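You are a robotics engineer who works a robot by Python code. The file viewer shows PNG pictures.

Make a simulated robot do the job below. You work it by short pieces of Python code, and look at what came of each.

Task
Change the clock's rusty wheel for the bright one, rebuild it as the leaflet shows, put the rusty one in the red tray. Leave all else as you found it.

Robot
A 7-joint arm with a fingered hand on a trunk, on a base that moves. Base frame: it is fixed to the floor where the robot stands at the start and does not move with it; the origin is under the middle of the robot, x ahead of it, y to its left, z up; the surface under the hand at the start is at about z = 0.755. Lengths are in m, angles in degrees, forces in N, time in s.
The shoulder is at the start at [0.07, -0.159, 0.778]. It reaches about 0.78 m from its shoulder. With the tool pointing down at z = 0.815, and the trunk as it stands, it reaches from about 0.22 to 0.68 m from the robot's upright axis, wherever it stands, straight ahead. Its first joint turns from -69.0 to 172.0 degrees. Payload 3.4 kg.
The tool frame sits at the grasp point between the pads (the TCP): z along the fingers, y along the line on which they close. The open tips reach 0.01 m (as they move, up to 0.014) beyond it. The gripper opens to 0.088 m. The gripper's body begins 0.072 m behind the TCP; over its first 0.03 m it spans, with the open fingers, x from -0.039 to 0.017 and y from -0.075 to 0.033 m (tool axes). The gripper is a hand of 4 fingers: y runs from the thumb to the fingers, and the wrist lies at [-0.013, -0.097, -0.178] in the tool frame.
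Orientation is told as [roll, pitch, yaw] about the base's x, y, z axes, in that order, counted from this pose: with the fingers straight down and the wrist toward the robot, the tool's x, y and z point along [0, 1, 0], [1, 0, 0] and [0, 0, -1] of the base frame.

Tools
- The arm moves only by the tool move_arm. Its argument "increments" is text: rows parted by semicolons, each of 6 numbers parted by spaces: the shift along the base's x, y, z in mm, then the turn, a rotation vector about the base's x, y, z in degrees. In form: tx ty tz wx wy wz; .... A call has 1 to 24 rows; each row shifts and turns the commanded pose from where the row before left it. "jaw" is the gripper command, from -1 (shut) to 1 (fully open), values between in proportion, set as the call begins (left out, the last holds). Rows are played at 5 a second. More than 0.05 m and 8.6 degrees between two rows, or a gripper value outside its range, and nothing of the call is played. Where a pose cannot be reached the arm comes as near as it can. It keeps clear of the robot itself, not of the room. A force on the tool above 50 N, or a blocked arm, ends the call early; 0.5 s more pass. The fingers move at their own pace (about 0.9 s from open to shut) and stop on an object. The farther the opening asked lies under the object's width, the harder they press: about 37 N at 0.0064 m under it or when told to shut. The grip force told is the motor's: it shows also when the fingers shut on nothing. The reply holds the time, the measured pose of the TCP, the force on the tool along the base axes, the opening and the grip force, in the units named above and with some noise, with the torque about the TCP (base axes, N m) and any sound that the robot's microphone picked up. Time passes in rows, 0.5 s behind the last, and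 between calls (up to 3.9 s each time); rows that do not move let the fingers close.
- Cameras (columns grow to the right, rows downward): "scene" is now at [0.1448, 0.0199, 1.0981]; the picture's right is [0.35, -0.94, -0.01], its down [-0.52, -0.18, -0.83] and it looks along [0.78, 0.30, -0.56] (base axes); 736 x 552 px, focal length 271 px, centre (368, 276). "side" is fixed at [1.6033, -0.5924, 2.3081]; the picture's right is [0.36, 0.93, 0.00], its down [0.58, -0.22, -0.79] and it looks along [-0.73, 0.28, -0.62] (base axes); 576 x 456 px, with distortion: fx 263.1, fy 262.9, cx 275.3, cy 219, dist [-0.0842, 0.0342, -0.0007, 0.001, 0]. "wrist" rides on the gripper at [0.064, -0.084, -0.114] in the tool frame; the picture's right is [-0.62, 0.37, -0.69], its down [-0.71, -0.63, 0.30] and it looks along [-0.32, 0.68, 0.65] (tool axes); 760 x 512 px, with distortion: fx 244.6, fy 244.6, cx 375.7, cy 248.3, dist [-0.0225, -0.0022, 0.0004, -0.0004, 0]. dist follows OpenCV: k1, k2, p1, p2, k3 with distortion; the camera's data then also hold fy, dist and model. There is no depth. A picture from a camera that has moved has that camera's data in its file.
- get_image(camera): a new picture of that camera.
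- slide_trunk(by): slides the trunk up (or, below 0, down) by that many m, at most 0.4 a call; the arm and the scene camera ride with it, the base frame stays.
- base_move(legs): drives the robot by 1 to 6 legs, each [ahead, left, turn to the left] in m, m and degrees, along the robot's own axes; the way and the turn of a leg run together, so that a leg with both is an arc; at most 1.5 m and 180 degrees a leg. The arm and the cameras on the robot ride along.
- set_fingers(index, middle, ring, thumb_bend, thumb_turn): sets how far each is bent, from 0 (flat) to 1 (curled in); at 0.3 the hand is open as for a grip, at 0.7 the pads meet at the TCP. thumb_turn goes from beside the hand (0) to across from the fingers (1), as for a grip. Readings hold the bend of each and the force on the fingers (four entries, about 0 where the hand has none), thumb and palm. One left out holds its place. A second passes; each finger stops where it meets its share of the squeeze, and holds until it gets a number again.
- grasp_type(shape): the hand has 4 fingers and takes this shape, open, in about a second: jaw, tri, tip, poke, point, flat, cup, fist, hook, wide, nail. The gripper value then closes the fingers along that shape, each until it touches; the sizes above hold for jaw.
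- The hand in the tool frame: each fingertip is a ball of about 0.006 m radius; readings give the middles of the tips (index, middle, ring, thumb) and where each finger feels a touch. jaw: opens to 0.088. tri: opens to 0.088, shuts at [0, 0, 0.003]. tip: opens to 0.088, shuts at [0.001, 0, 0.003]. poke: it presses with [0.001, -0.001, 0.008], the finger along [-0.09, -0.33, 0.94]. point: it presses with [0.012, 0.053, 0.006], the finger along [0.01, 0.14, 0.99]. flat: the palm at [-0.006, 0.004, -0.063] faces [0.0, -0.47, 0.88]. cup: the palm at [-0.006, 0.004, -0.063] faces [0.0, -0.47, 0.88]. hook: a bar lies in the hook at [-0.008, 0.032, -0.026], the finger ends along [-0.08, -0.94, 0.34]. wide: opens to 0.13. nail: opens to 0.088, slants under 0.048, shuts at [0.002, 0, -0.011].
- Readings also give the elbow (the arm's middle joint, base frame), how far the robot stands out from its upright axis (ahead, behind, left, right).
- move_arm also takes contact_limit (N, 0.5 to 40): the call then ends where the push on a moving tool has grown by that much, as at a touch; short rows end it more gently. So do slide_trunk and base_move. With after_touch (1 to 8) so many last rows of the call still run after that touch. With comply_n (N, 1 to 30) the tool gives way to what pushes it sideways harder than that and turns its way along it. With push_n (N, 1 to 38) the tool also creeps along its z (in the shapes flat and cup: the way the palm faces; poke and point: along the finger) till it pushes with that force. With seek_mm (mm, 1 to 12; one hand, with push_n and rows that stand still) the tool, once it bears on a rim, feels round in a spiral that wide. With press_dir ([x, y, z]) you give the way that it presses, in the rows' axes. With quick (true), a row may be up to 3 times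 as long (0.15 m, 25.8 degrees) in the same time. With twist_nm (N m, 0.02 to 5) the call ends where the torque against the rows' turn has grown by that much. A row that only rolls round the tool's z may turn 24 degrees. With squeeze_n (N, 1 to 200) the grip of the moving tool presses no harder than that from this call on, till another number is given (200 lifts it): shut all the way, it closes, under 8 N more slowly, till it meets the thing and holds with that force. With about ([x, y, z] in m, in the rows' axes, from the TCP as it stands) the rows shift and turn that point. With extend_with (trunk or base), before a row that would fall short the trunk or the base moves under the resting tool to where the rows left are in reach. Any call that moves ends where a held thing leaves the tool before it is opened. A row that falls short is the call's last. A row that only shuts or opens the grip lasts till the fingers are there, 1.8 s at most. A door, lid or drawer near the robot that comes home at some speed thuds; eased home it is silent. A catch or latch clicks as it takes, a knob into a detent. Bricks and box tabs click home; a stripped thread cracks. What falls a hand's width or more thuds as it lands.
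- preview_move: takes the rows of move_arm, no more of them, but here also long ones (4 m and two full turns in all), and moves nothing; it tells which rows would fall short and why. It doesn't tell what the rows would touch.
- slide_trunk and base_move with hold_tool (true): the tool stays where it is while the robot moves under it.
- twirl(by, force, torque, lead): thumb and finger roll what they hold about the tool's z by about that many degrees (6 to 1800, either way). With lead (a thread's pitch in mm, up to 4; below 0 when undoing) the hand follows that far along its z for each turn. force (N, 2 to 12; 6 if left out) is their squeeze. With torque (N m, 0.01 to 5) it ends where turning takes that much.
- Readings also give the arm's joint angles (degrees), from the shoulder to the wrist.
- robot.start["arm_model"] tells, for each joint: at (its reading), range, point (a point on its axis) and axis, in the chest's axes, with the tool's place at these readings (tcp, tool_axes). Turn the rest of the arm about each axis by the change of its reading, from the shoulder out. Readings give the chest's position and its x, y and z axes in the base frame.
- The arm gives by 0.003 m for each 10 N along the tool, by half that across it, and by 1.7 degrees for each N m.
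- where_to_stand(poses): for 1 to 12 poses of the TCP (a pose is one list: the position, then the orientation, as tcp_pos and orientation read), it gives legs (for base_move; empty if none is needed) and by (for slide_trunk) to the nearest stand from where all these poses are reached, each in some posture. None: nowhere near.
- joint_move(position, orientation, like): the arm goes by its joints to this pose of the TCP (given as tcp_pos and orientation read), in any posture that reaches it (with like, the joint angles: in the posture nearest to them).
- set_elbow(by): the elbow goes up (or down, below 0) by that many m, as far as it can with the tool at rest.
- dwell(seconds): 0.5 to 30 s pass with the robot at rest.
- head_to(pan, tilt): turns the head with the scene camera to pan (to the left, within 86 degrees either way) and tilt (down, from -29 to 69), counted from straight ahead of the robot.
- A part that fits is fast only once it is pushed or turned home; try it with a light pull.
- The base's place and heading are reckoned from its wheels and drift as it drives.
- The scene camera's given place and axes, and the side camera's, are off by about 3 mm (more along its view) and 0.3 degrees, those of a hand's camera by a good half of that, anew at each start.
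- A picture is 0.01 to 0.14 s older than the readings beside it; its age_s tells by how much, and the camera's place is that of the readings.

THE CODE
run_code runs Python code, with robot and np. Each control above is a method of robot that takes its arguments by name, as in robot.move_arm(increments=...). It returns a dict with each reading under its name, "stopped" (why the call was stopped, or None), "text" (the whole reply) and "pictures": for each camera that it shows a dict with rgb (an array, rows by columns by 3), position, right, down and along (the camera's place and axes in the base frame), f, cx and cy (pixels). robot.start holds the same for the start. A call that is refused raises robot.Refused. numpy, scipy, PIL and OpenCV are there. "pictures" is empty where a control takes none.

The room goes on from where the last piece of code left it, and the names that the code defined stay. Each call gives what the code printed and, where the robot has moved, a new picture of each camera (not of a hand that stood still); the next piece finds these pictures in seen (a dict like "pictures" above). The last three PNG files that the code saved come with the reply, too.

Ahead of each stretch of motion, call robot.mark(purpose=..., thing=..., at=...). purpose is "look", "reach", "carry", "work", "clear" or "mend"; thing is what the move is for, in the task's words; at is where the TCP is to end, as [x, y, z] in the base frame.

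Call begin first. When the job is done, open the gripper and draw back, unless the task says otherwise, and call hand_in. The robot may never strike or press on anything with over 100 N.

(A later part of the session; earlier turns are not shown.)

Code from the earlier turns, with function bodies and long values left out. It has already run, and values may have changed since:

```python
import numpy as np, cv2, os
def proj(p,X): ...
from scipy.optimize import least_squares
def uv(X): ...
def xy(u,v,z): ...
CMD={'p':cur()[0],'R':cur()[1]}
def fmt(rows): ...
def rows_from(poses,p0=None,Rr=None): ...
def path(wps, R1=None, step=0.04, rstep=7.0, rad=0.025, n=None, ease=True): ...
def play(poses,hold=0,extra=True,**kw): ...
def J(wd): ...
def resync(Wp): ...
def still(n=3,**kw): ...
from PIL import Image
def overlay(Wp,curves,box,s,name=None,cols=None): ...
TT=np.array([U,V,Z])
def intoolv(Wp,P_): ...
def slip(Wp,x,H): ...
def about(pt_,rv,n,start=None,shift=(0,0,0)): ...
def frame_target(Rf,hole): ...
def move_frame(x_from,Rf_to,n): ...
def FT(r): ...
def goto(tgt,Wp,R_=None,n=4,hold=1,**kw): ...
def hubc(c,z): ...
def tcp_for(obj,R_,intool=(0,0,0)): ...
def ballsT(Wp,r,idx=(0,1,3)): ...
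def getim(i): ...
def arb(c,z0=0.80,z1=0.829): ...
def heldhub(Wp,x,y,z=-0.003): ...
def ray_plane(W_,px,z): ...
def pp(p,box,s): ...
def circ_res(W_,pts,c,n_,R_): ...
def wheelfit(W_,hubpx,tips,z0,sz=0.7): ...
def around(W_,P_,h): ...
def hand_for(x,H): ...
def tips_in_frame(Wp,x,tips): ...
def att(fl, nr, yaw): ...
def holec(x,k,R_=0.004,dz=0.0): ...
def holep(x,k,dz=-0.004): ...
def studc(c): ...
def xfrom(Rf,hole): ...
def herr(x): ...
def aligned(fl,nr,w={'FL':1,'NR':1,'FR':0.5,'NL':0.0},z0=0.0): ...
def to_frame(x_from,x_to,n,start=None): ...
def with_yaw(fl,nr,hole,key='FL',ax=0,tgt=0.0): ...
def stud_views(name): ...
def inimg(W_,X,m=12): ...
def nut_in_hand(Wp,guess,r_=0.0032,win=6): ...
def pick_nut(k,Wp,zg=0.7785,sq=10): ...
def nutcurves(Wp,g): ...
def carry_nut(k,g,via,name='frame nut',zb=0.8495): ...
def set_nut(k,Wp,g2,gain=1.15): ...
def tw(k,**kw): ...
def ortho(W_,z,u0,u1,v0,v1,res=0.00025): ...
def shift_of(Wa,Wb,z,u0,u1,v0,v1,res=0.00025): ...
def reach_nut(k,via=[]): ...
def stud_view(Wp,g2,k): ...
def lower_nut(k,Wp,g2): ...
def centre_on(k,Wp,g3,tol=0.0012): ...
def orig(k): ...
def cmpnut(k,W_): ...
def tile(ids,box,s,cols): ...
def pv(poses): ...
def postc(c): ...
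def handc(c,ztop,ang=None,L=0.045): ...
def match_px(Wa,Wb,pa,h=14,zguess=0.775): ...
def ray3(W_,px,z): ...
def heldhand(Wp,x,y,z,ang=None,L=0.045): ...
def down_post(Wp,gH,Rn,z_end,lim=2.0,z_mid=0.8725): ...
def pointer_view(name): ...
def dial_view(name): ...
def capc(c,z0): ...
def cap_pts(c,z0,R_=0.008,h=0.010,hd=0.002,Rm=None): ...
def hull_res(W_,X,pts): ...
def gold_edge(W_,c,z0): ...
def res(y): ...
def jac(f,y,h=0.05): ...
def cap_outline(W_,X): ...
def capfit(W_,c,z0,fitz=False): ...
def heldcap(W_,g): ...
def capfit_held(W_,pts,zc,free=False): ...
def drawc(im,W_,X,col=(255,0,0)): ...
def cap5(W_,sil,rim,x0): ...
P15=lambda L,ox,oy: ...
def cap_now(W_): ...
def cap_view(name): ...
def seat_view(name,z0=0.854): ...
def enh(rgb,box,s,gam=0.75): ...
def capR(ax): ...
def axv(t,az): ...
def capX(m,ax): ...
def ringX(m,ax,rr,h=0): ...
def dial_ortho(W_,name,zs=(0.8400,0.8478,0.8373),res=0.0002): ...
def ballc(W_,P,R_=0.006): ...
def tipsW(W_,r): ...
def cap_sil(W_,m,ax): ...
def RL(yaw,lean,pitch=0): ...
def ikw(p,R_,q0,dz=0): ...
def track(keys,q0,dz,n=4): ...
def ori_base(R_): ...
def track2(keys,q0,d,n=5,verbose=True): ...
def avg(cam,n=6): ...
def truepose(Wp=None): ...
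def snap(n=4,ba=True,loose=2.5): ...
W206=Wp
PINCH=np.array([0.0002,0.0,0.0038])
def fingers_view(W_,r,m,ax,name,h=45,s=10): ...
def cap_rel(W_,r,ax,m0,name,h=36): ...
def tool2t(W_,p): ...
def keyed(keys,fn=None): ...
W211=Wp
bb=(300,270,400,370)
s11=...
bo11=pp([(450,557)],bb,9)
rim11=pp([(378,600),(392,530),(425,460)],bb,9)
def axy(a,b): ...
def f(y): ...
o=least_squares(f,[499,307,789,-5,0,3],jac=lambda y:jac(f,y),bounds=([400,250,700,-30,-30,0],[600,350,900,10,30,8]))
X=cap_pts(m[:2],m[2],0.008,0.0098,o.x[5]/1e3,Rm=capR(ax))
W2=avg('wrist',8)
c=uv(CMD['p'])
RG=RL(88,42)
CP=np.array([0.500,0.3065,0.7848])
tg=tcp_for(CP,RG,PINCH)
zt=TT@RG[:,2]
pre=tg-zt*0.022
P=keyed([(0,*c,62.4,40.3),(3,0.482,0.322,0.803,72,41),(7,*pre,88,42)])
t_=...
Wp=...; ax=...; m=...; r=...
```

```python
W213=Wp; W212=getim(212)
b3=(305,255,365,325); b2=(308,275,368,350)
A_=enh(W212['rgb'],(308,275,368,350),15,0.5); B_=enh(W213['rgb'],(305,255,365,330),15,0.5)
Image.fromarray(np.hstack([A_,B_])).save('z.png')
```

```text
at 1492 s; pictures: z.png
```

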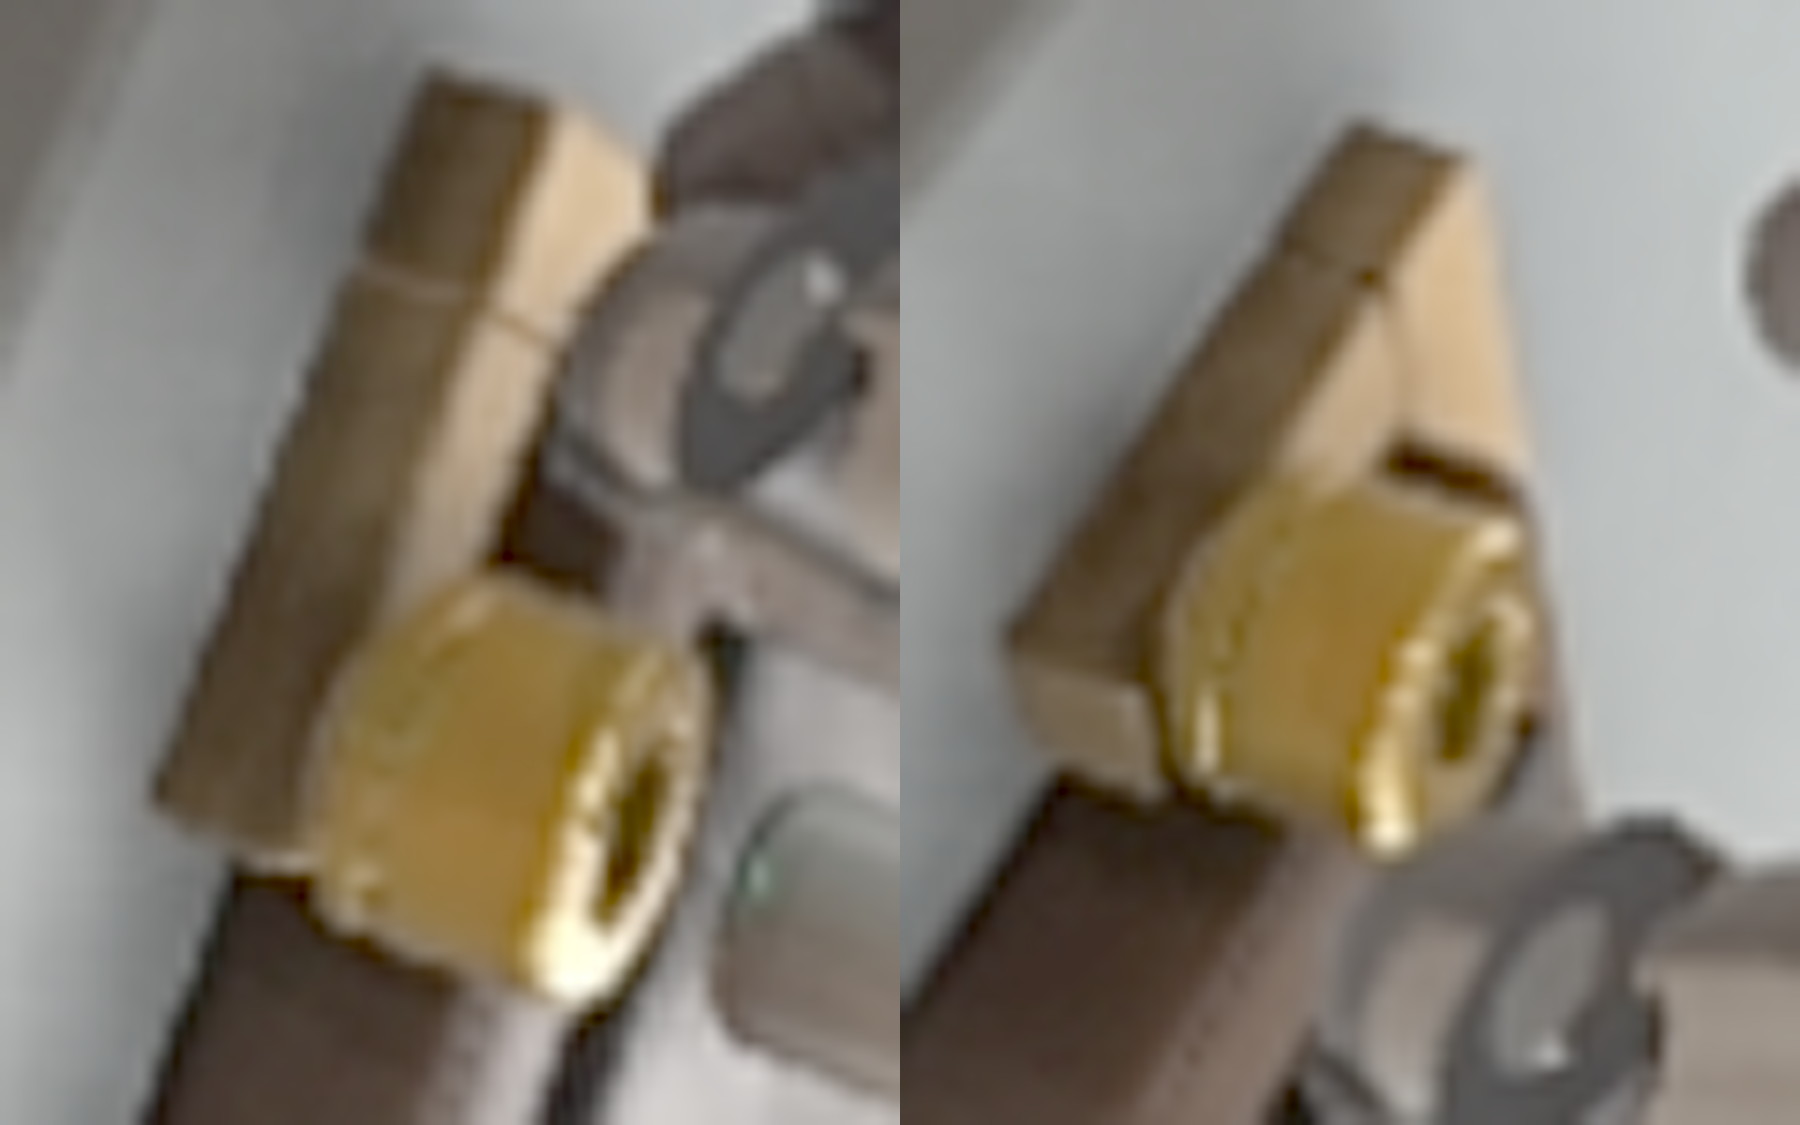

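```python
B2=(308,275,368,350); B3=(305,255,365,330)
u0,dp,vL,vS,vR,z0,hb=0.4985,0.010,0.334,0.324,0.299,0.7677,0.008
BP={'LF':(u0,vL,z0),'LT':(u0,vL,z0+hb),'SF':(u0,vS,z0),'ST':(u0,vS,z0+hb),'RF':(u0,vR,z0),'RT':(u0,vR,z0+hb),'RRF':(u0+dp,vR,z0),'RRT':(u0+dp,vR,z0+hb),'IC':(u0+dp,vS,z0+hb)}
k2={'LF':(430,65),'LT':(562,103),'SF':(355,262),'ST':(482,308),'RF':(152,805),'RRF':(232,868)}
k3={'LF':(460,120),'LT':(578,158),'SF':(385,240),'ST':(477,283),'RF':(102,645),'RT':(238,683),'RRF':(165,770),'RRT':(268,805),'IC':(503,437)}
c2=pp([(305,830),(312,750),(360,670),(430,600),(485,568),(560,595),(660,628),(703,670),(710,740),(695,850),(655,950),(600,1005),(545,1000),(440,965),(350,930),(315,895)],B2,15); o2=pp([(630,835)],B2,15)
c3=pp([(258,680),(275,600),(330,525),(400,470),(470,475),(590,505),(625,545),(635,630),(610,735),(505,858),(465,852),(380,825),(300,795),(268,750)],B3,15); o3=pp([(568,690)],B3,15)
def shifted(W_,t): 
    Q=dict(W_); Q['position']=np.array(W_['position'])+TT.T@np.array(t); return Q
def f(y):
    a3=axy(y[3],y[4]); mm=y[:3]/1e3; X=cap_pts(mm[:2],mm[2],0.008*y[12],0.0098*y[12],y[5]/1e3,Rm=capR(a3)); R_=[]
    for W_,t,k,Bx,c_,o_ in ((W212,y[6:9],k2,B2,c2,o2),(W213,y[9:12],k3,B3,c3,o3)):
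        Q=shifted(W_,t/1e3)
        R_+= [(proj(Q,np.array([xy(*BP[n]) for n in k]))-pp(list(k.values()),Bx,15)).ravel(),hull_res(Q,X,c_),(proj(Q,xy(*(mm+a3*0.0006)))-o_).ravel(),t*0.25]
    return np.concatenate(R_+[[(y[12]-1)*10]])
o=least_squares(f,[500,306,788.5,-5,0,3.6,0,0,0,0,0,0,1],jac=lambda y:jac(f,y)); print(np.round(o.x,2),np.round(np.sqrt(np.mean(o.fun**2)),2))
print('sd',np.round(np.sqrt(np.diag(np.linalg.inv(o.jac.T@o.jac)))*0.4,2))
y=o.x; mB=y[:3]/1e3; ax=axy(y[3],y[4]); X=cap_pts(mB[:2],mB[2],0.008*y[12],0.0098*y[12],y[5]/1e3,Rm=capR(ax)); print('low',(X@TT.T)[:,2].min(),'max u',(X@TT.T)[:,0].max())
T3=y[9:12]/1e3
edges=[np.array([xy(*BP[a]),xy(*BP[b_])]) for a,b_ in (('LF','RF'),('LT','RT'),('LF','LT'),('RF','RT'),('RF','RRF'),('RT','RRT'),('RRT','IC'),('ST','IC'))]
Image.fromarray(np.hstack([overlay(shifted(W_,t/1e3),edges+[cap_outline(shifted(W_,t/1e3),X),ringX(mB,ax,0.008*y[12])],Bx,15) for W_,t,Bx in ((W212,y[6:9],B2),(W213,y[9:12],B3))])).save('z.png')
print('pinch point in tool',intoolv(W213,mB-ax*0.004-T3)*1000)
```

```text
[500.31 305.53 788.18  -7.46   2.1    4.13   2.12  -0.6   -1.42  -0.77  -1.41   0.35   1.03] 0.7
sd [0.38 0.16 0.21 1.64 1.16 0.34 0.81 0.11 0.34 0.71 0.43 0.37 0.01]
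low 0.7741231484278931 max u 0.5097077795107549
pinch point in tool [ 0.7799  0.479  26.9697]
at 1492 s; pictures: z.png
```

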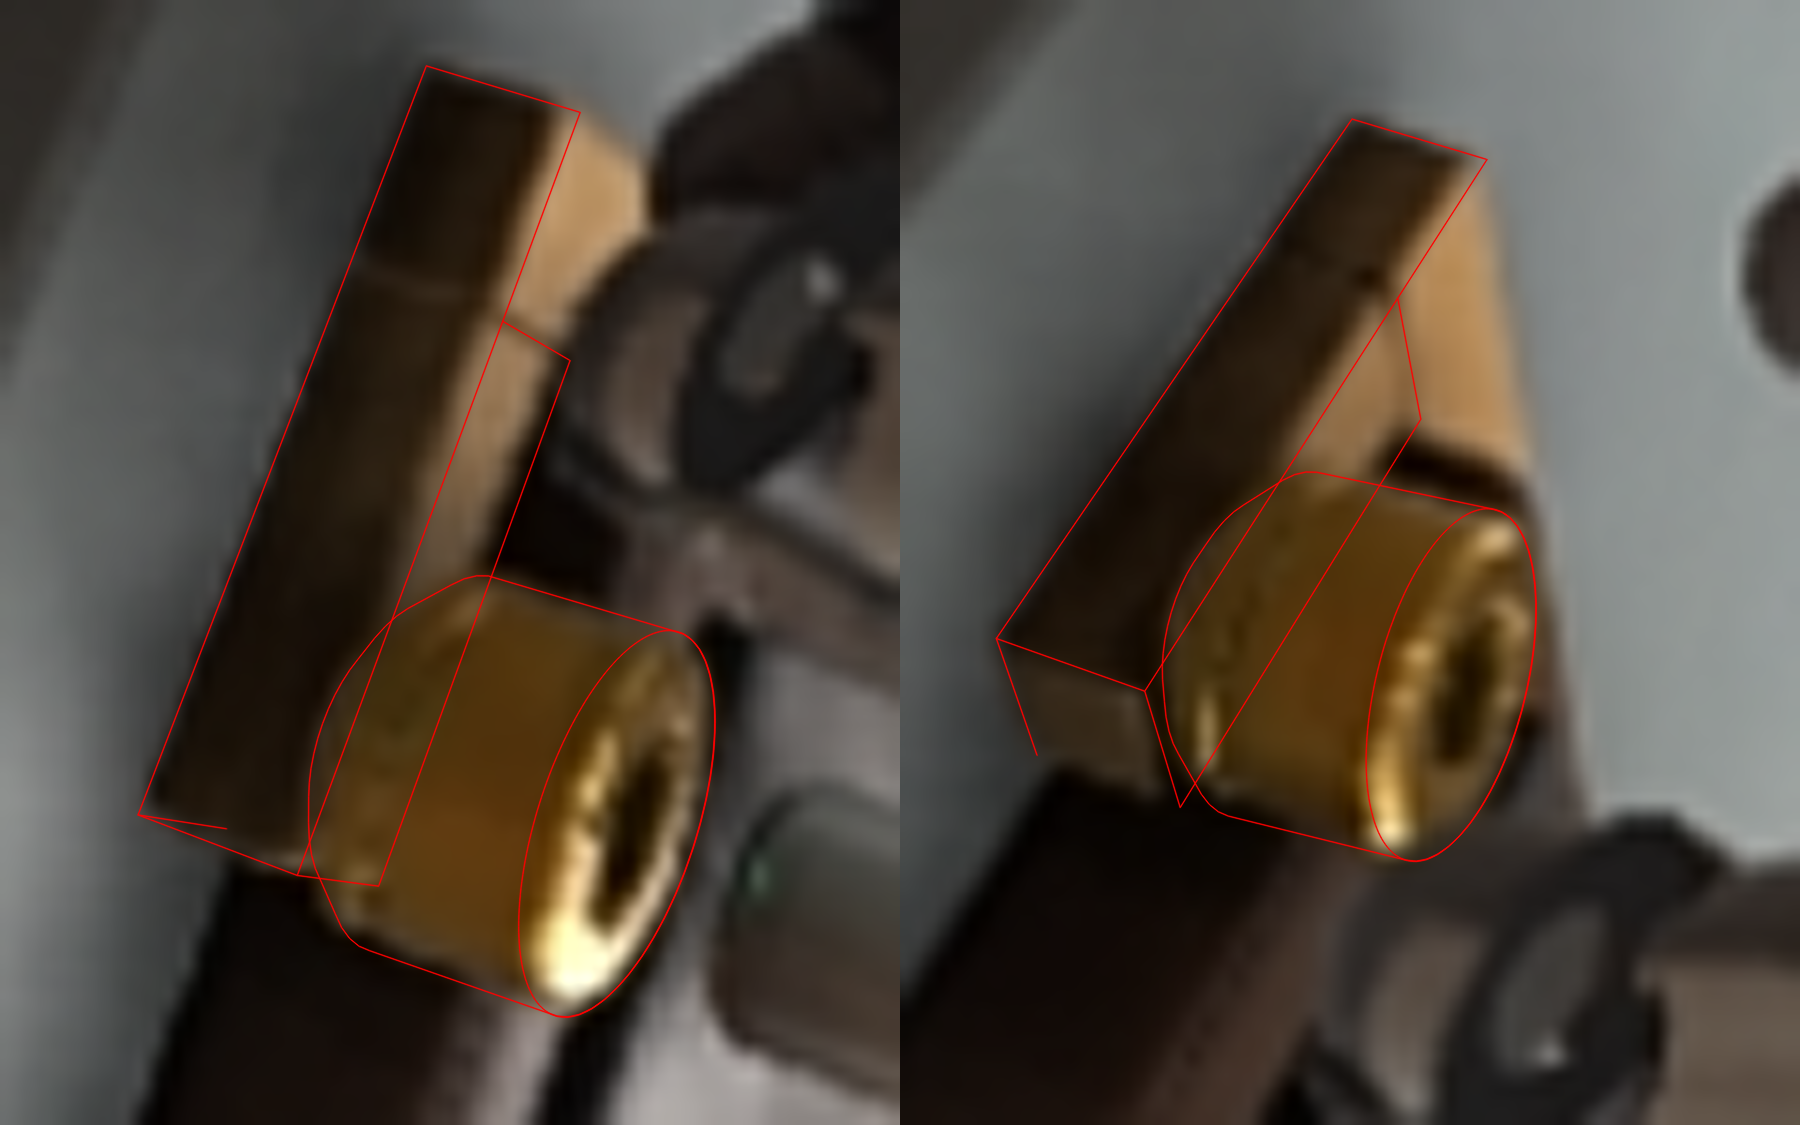

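```python
d=W213['Rt']@np.array([-0.0004,0.0003,0.0232]); c=uv(CMD['p'])
r=play(path([tuple(c+TT@d)],n=6),hold=2,extra=False,contact_limit=2.5); FT(r)
Wp=snap(8); print(uv(Wp['tcp']-W213['tcp'])*1000,TT@d*1000)
Q=shifted(Wp,T3); B4=(325,252,395,327)
T_=np.array(tipsW(Wp,r))[[0,3]]
Image.fromarray(np.hstack([overlay(Q,edges+[cap_outline(Q,X),ringX(mB,ax,0.0082)]+[ballc(Q,xy(*(t+T3))) for t in T_],B4,13),enh(Wp['rgb'],B4,13,0.5)])).save('z.png')
print('pinch point in tool',intoolv(Wp,mB-ax*0.004-T3)*1000)
```

```text
t 1494.0 uvz [0.4983 0.3046 0.7869] ori [-41.73   0.16  88.14] F [-0.27 -0.42  0.2 ] T [-0.009 -0.003  0.01 ] w 0.0238 gf 0.1 stop None
   > mean force: [0.23, -0.31, 0.13]
   F uvz [ 0.32 -0.21  0.13] T uvz [-0.009 -0.003  0.01 ] w 0.0238 ff [0.0, 0.0, 0.0, 0.0, 0.0, 0.0] tips [[0.0008, 0.0191, 0.004], [0.0002, -0.02, 0.0026]] touch None None
snap 214 tcp [0.4991 0.306  0.7878] ori [-41.8    0.01  88.12] -cmd [-0.4 -0.1 -0.1] eps [0.8 1.4 0.9] n 459
[ 14.9465  -0.8662 -16.7815] [ 15.789   -0.2578 -17.0038]
pinch point in tool [0.7312 0.8309 4.5766]
at 1494 s; pictures: scene, wrist, side, z.png
```

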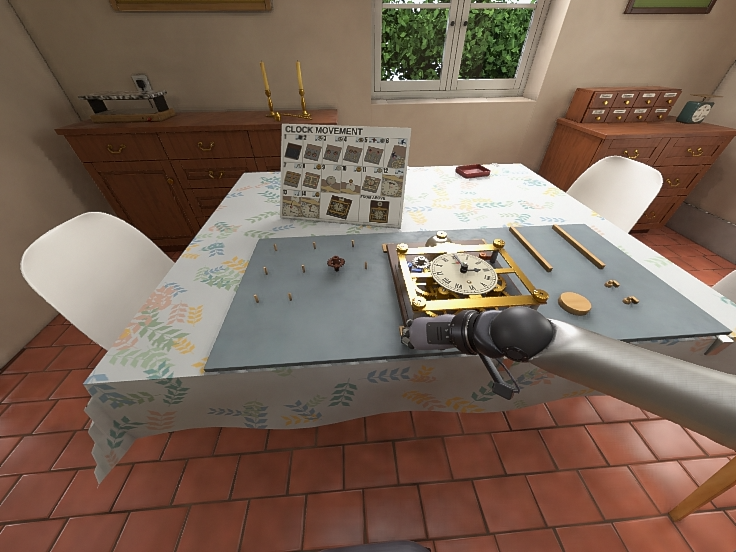

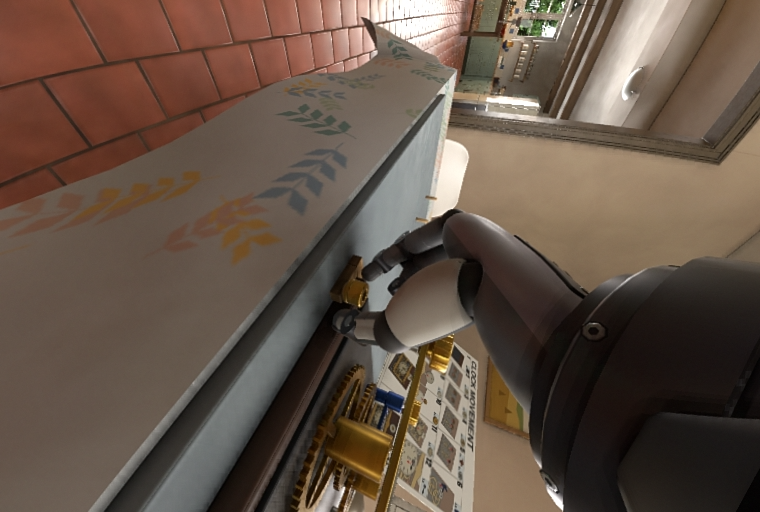

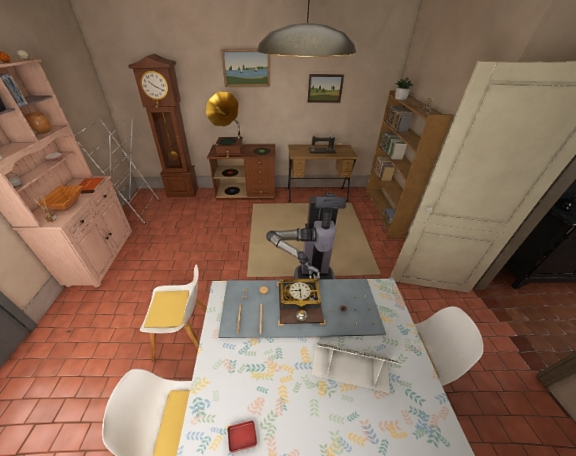

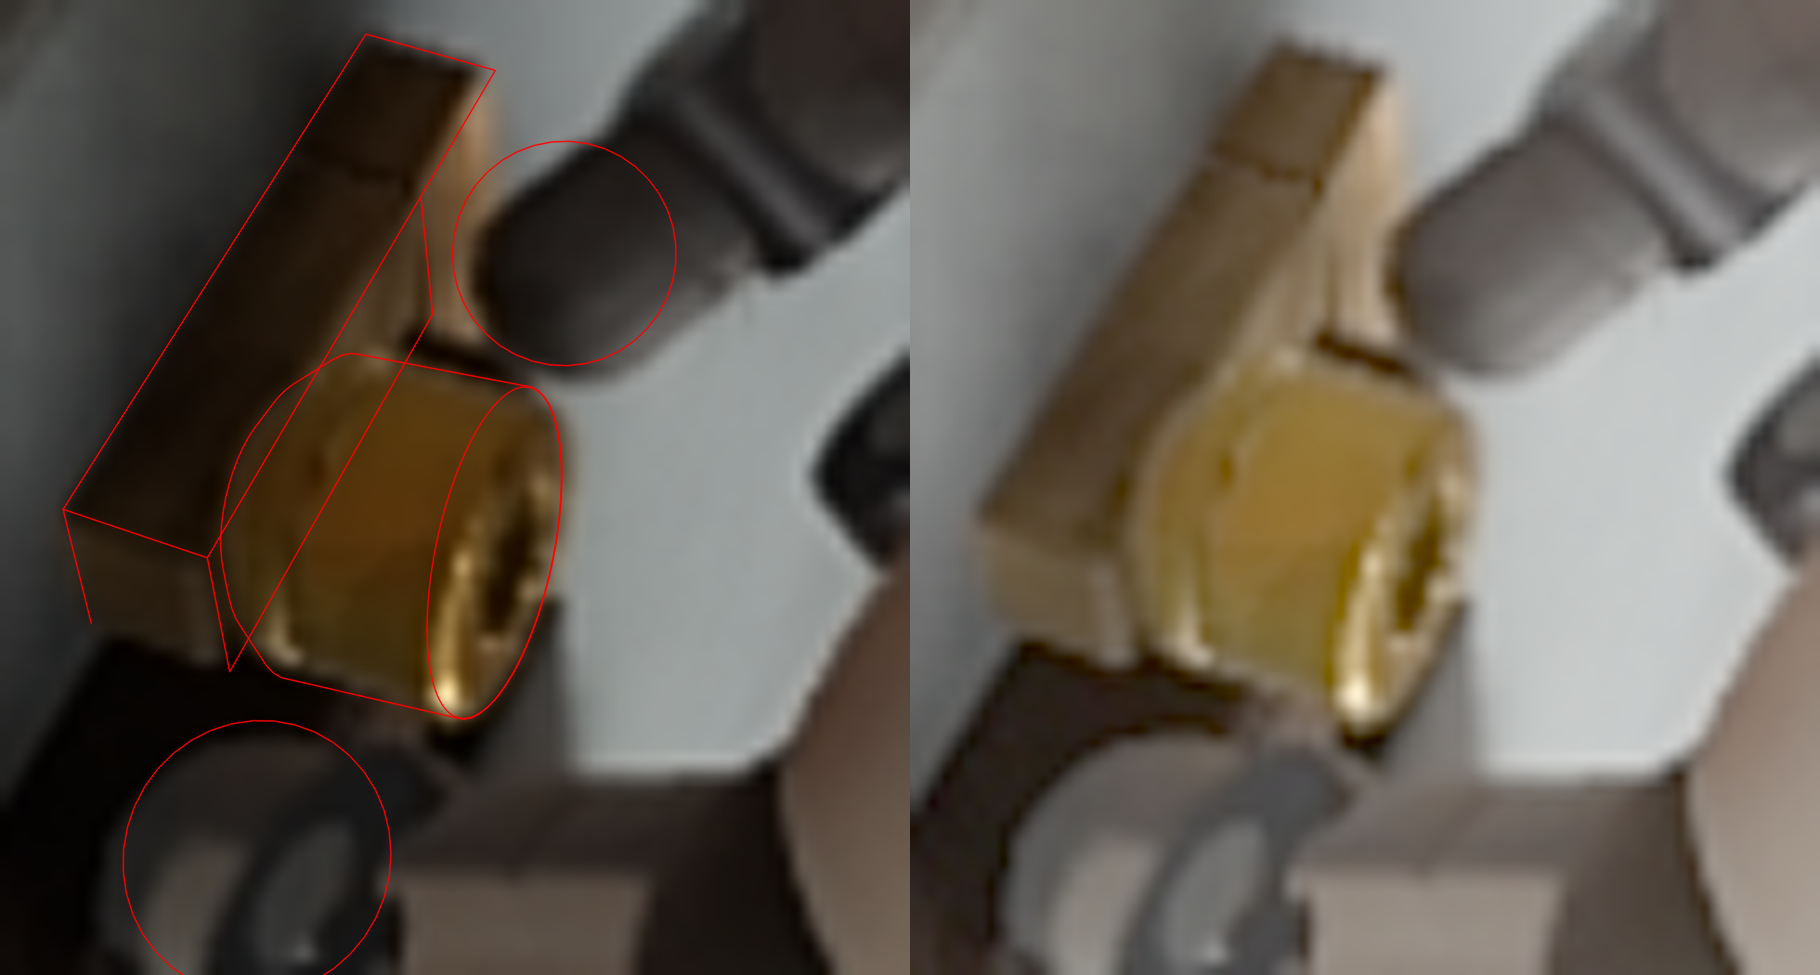

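```python
c=uv(CMD['p'])
r=play(path([tuple(c+[0.0011,0.0003,0])],n=2),extra=False,contact_limit=2.5); FT(r)
W215=snap(6); print('pinch point in tool',intoolv(W215,mB-ax*0.004-T3)*1000)
r=still(5,extra=False,jaw=-1,squeeze_n=2); FT(r)
Wp=snap(8)
Image.fromarray(np.hstack([enh(W215['rgb'],B4,13,0.5),enh(Wp['rgb'],B4,13,0.5)])).save('z.png')
```

```text
t 1494.7 uvz [0.4996 0.3074 0.788 ] ori [-41.82   0.1   88.1 ] F [-0.88 -0.21  0.5 ] T [0.038 0.014 0.01 ] w 0.0238 gf 0.0 stop None
   F uvz [-0.88 -0.21  0.5 ] T uvz [0.038 0.014 0.01 ] w 0.0238 ff [0.0, 0.0, 0.0, 0.1, 0.1, 0.0] tips [[0.0008, 0.0191, 0.004], [0.0002, -0.02, 0.0026]] touch None None
snap 215 tcp [0.5    0.3069 0.7881] ori [-41.79   0.01  88.11] -cmd [-0.6  0.5  0.3] eps [ 0.4 -0.5  0.2] n 980
pinch point in tool [ 1.659  -0.0811  4.2576]
t 1496.5 uvz [0.4994 0.3077 0.7882] ori [-41.88   0.06  88.15] F [-0.05  1.9   1.7 ] T [ 0.023 -0.034  0.05 ] w 0.0082 gf 2.0 stop None
   > mean force: [0.01, 0.83, 0.42]
   > touch: [[-0.0016, 0.0159, 0.0069], -, -, [0.0003, -0.0012, 0.0022]]
   F uvz [-0.27  0.78  0.42] T uvz [ 0.023 -0.034  0.05 ] w 0.0082 ff [4.0, 0.0, 0.1, 0.0, 2.2, 0.0] tips [[-0.0003, 0.0175, 0.0047], [0.0003, -0.0066, 0.0033]] touch [[-0.0016, 0.0159, 0.0069], None, None, [0.0003, -0.0012, 0.0022]] None
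snap 216 tcp [0.4999 0.3075 0.7882] ori [-41.85  -0.02  88.17] -cmd [-0.7  1.1  0.4] eps [ 0.4 -0.2  0. ] n 1292
at 1497 s; pictures: scene, wrist, side, z.png
```

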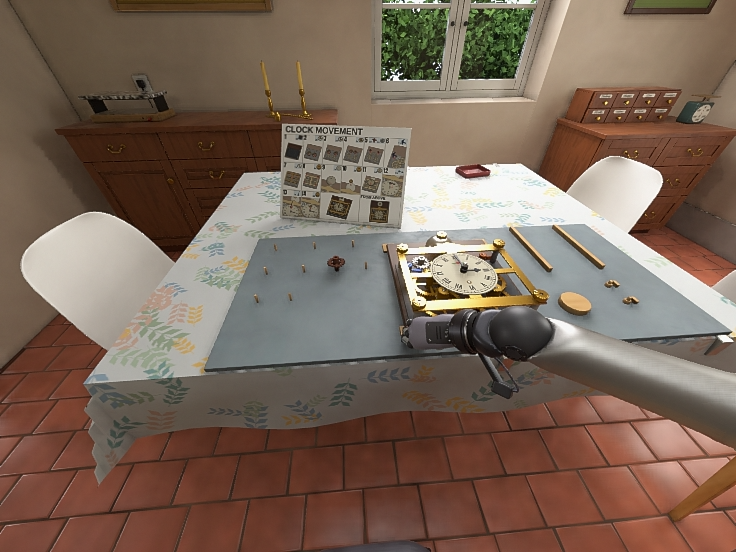

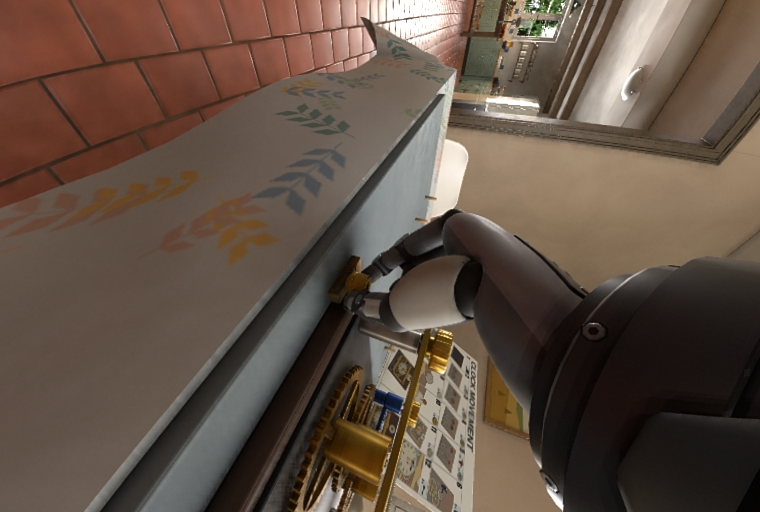

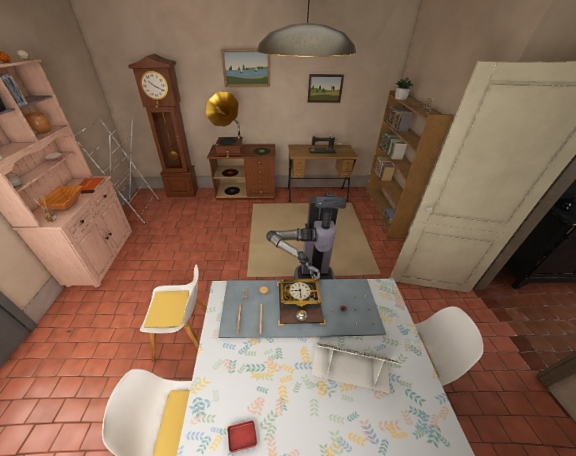

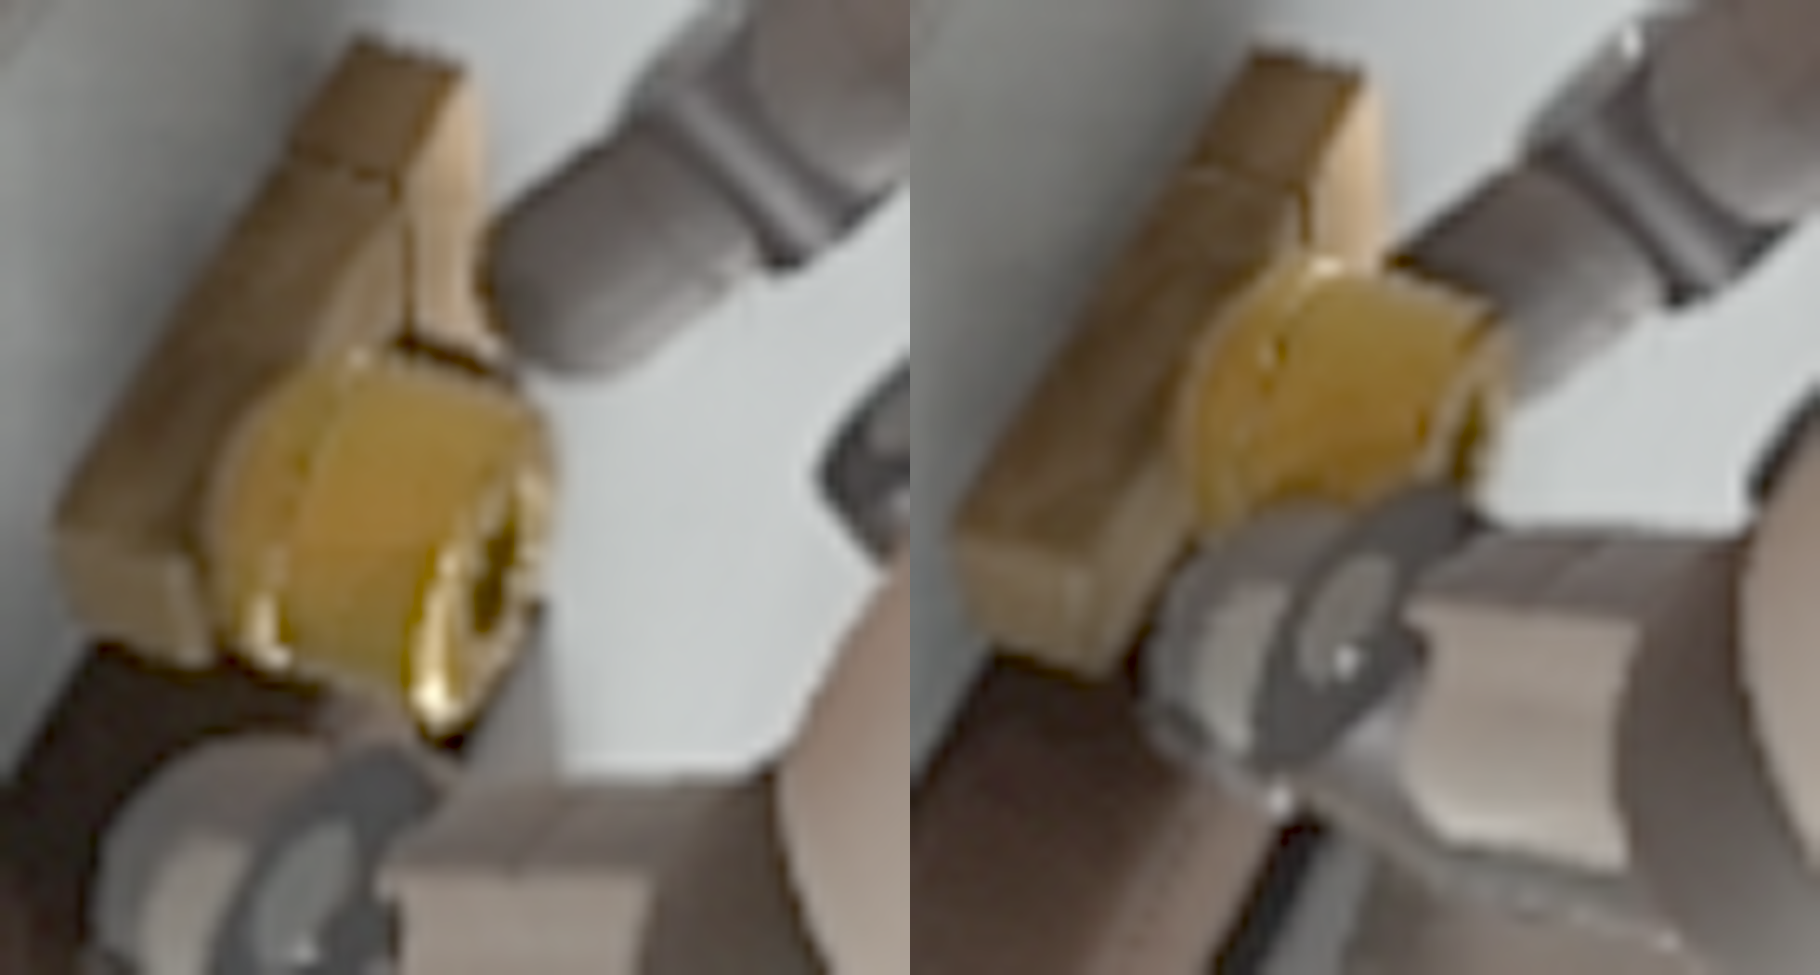

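```python
c=uv(CMD['p'])
r=play(path([tuple(c+[-0.0022,0,0.002])],n=3),hold=2,extra=False); FT(r)
W217=snap(8)
r=robot.dwell(seconds=1.0); FT(r)
Wp=snap(8)
Image.fromarray(np.hstack([enh(W217['rgb'],B4,13,0.5),enh(Wp['rgb'],B4,13,0.5)])).save('z.png')
```

```text
t 1497.6 uvz [0.498  0.3056 0.7892] ori [-41.78   0.12  88.09] F [ 0.04 -0.41 -0.3 ] T [ 0.066  0.024 -0.01 ] w 0.0087 gf 2.1 stop None
   > mean force: [0.05, -0.17, -0.05]
   > touch: [[0.0003, 0.0126, 0.004], -, -, [0.0004, -0.0004, 0.0028]]
   F uvz [ 0.1  -0.14 -0.05] T uvz [ 0.066  0.024 -0.01 ] w 0.0087 ff [2.8, 0.0, 0.1, 0.0, 3.0, 0.1] tips [[-0.0003, 0.0175, 0.0047], [0.0003, -0.0066, 0.0033]] touch [[0.0003, 0.0126, 0.004], None, None, [0.0004, -0.0004, 0.0028]] None
snap 217 tcp [0.4985 0.3065 0.7892] ori [-41.83   0.01  88.06] -cmd [ 0.1  0.1 -0.6] eps [0.5 0.9 0.1] n 1746
   F uvz [-0.02  0.12 -0.24] T uvz [ 0.055 -0.033  0.01 ] w 0.0087 ff [2.9, 0.1, 0.0, 0.1, 2.9, 0.1] tips [[-0.0003, 0.0175, 0.0047], [0.0003, -0.0066, 0.0033]] touch [[0.0002, 0.0133, 0.0046], None, None, [0.0006, -0.0015, 0.0025]] None
snap 218 tcp [0.4983 0.3065 0.7893] ori [-41.82   0.    88.08] -cmd [-0.   0.1 -0.6] eps [0.4 0.8 0.1] n 2432
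at 1499 s; pictures: scene, wrist, side, z.png
```

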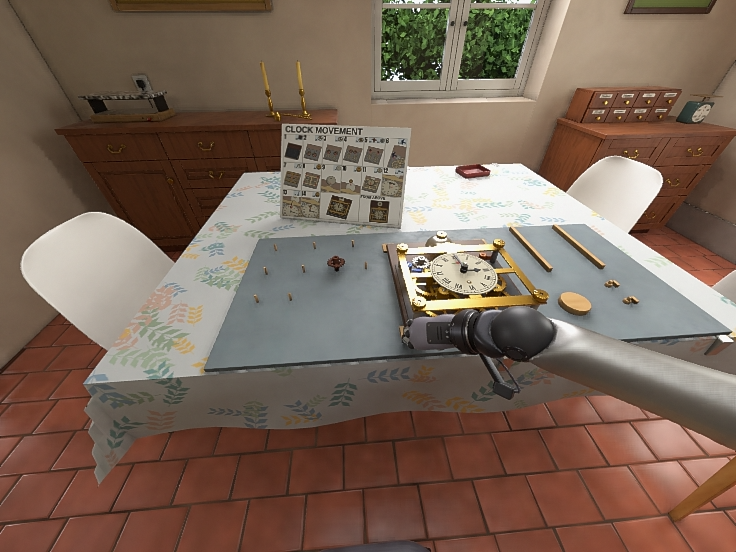

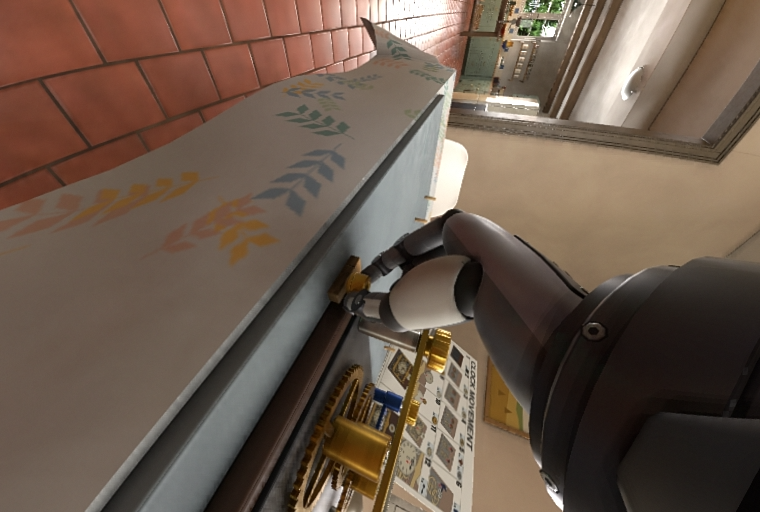

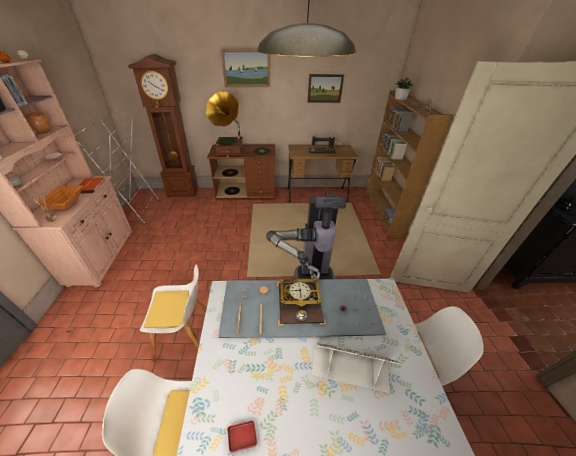

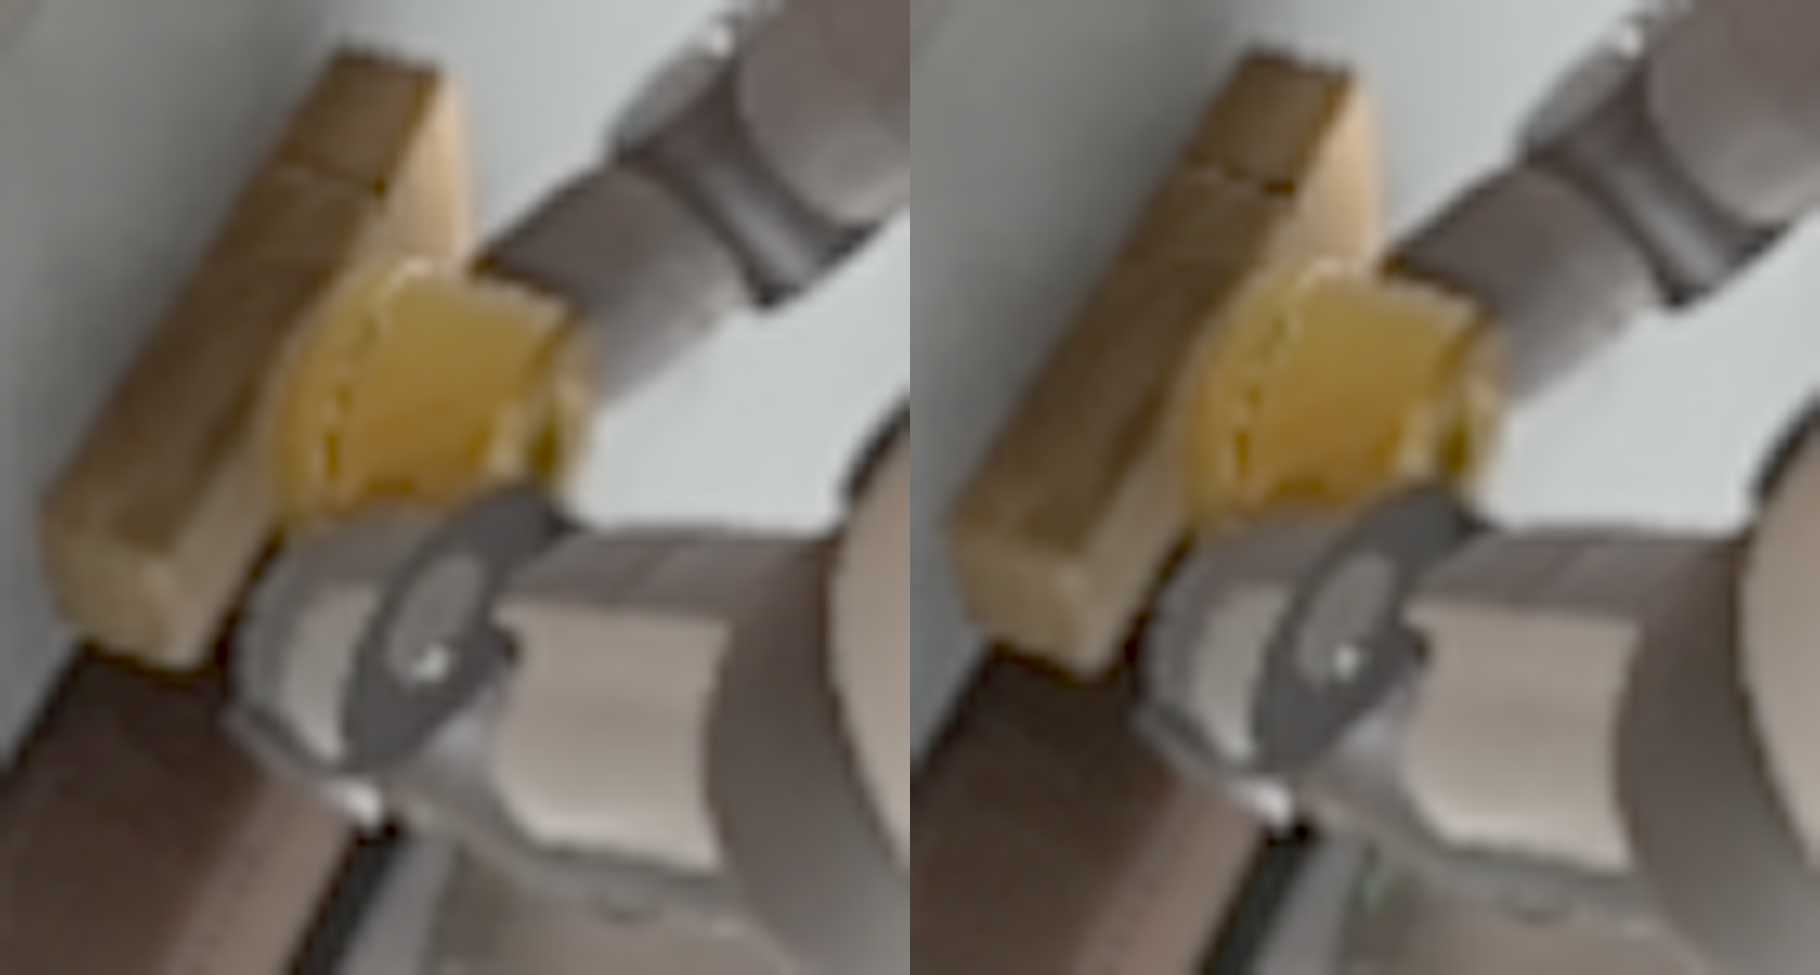

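```python
for px in ((300,77),(307,122),(353,102),(364,152),(395,124),(407,174),(386,245),(421,227)): print(np.round(uv(ray3(W206,px,0.7677)),3),end=' ')
robot.mark(purpose='mend',thing='cap, to be laid on its side on the free part of the mat',at=[float(x) for x in xy(0.575,0.51,0.778)])
c=uv(CMD['p'])
P=keyed([(0,*c,88,42),(2,0.4960,0.309,0.7945,88,42),(6,0.4975,0.350,0.7955,86,40),(10,0.530,0.410,0.794,72,24),(16,0.570,0.490,0.792,42,0)])
P2=keyed([(0,0.570,0.490,0.792,42,0),(13,0.575,0.51,0.787,0,-54)])
t_=robot.preview_move(increments=fmt(rows_from(P+P2[2::3]+P2[-1:])))['text']; print(t_[:300])
if t_.startswith('every'):
    r=play(P,hold=0,extra=False); FT(r)
    Wp=snap(6)
    Image.fromarray(np.hstack([enh(W217['rgb'],B4,13,0.5),enh(Wp['rgb'],B4,13,0.5)])).save('z.png')
```

```text
[0.637 0.643 0.768] [0.636 0.567 0.768] [0.736 0.643 0.768] [0.736 0.546 0.768] [0.844 0.638 0.768] [0.842 0.526 0.768] [0.739 0.386 0.768] [0.844 0.418 0.768] every row is in reach
fingertips at the last pose, as now bent (base frame): [[0.728, 0.284, 0.783], [0.695, 0.251, 0.805], [0.689, 0.239, 0.797], [0.706, 0.291, 0.784]]
t 1502.4 uvz [0.5706 0.4869 0.7912] ori [ 0.09  0.32 42.11] F [0.97 0.24 0.2 ] T [-0.028 -0.01   0.01 ] w 0.0087 gf 1.9 stop None
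   > touch: [[0.0, 0.0122, 0.0042], -, -, [-0.0002, -0.0006, 0.0032]]
   F uvz [0.97 0.24 0.2 ] T uvz [-0.028 -0.01   0.01 ] w 0.0087 ff [2.9, 0.0, 0.0, 0.0, 2.8, 0.1] tips [[-0.0003, 0.0175, 0.0047], [0.0003, -0.0066, 0.0033]] touch [[0.0, 0.0122, 0.0042], None, None, [-0.0002, -0.0006, 0.0032]] None
snap 219 tcp [0.5701 0.4878 0.7903] ori [ 0.13  0.33 42.22] -cmd [ 0.1 -2.2 -1.7] eps [-0.4  0.8 -0.9] n 2111
at 1502 s; pictures: scene, wrist, side, z.png
```

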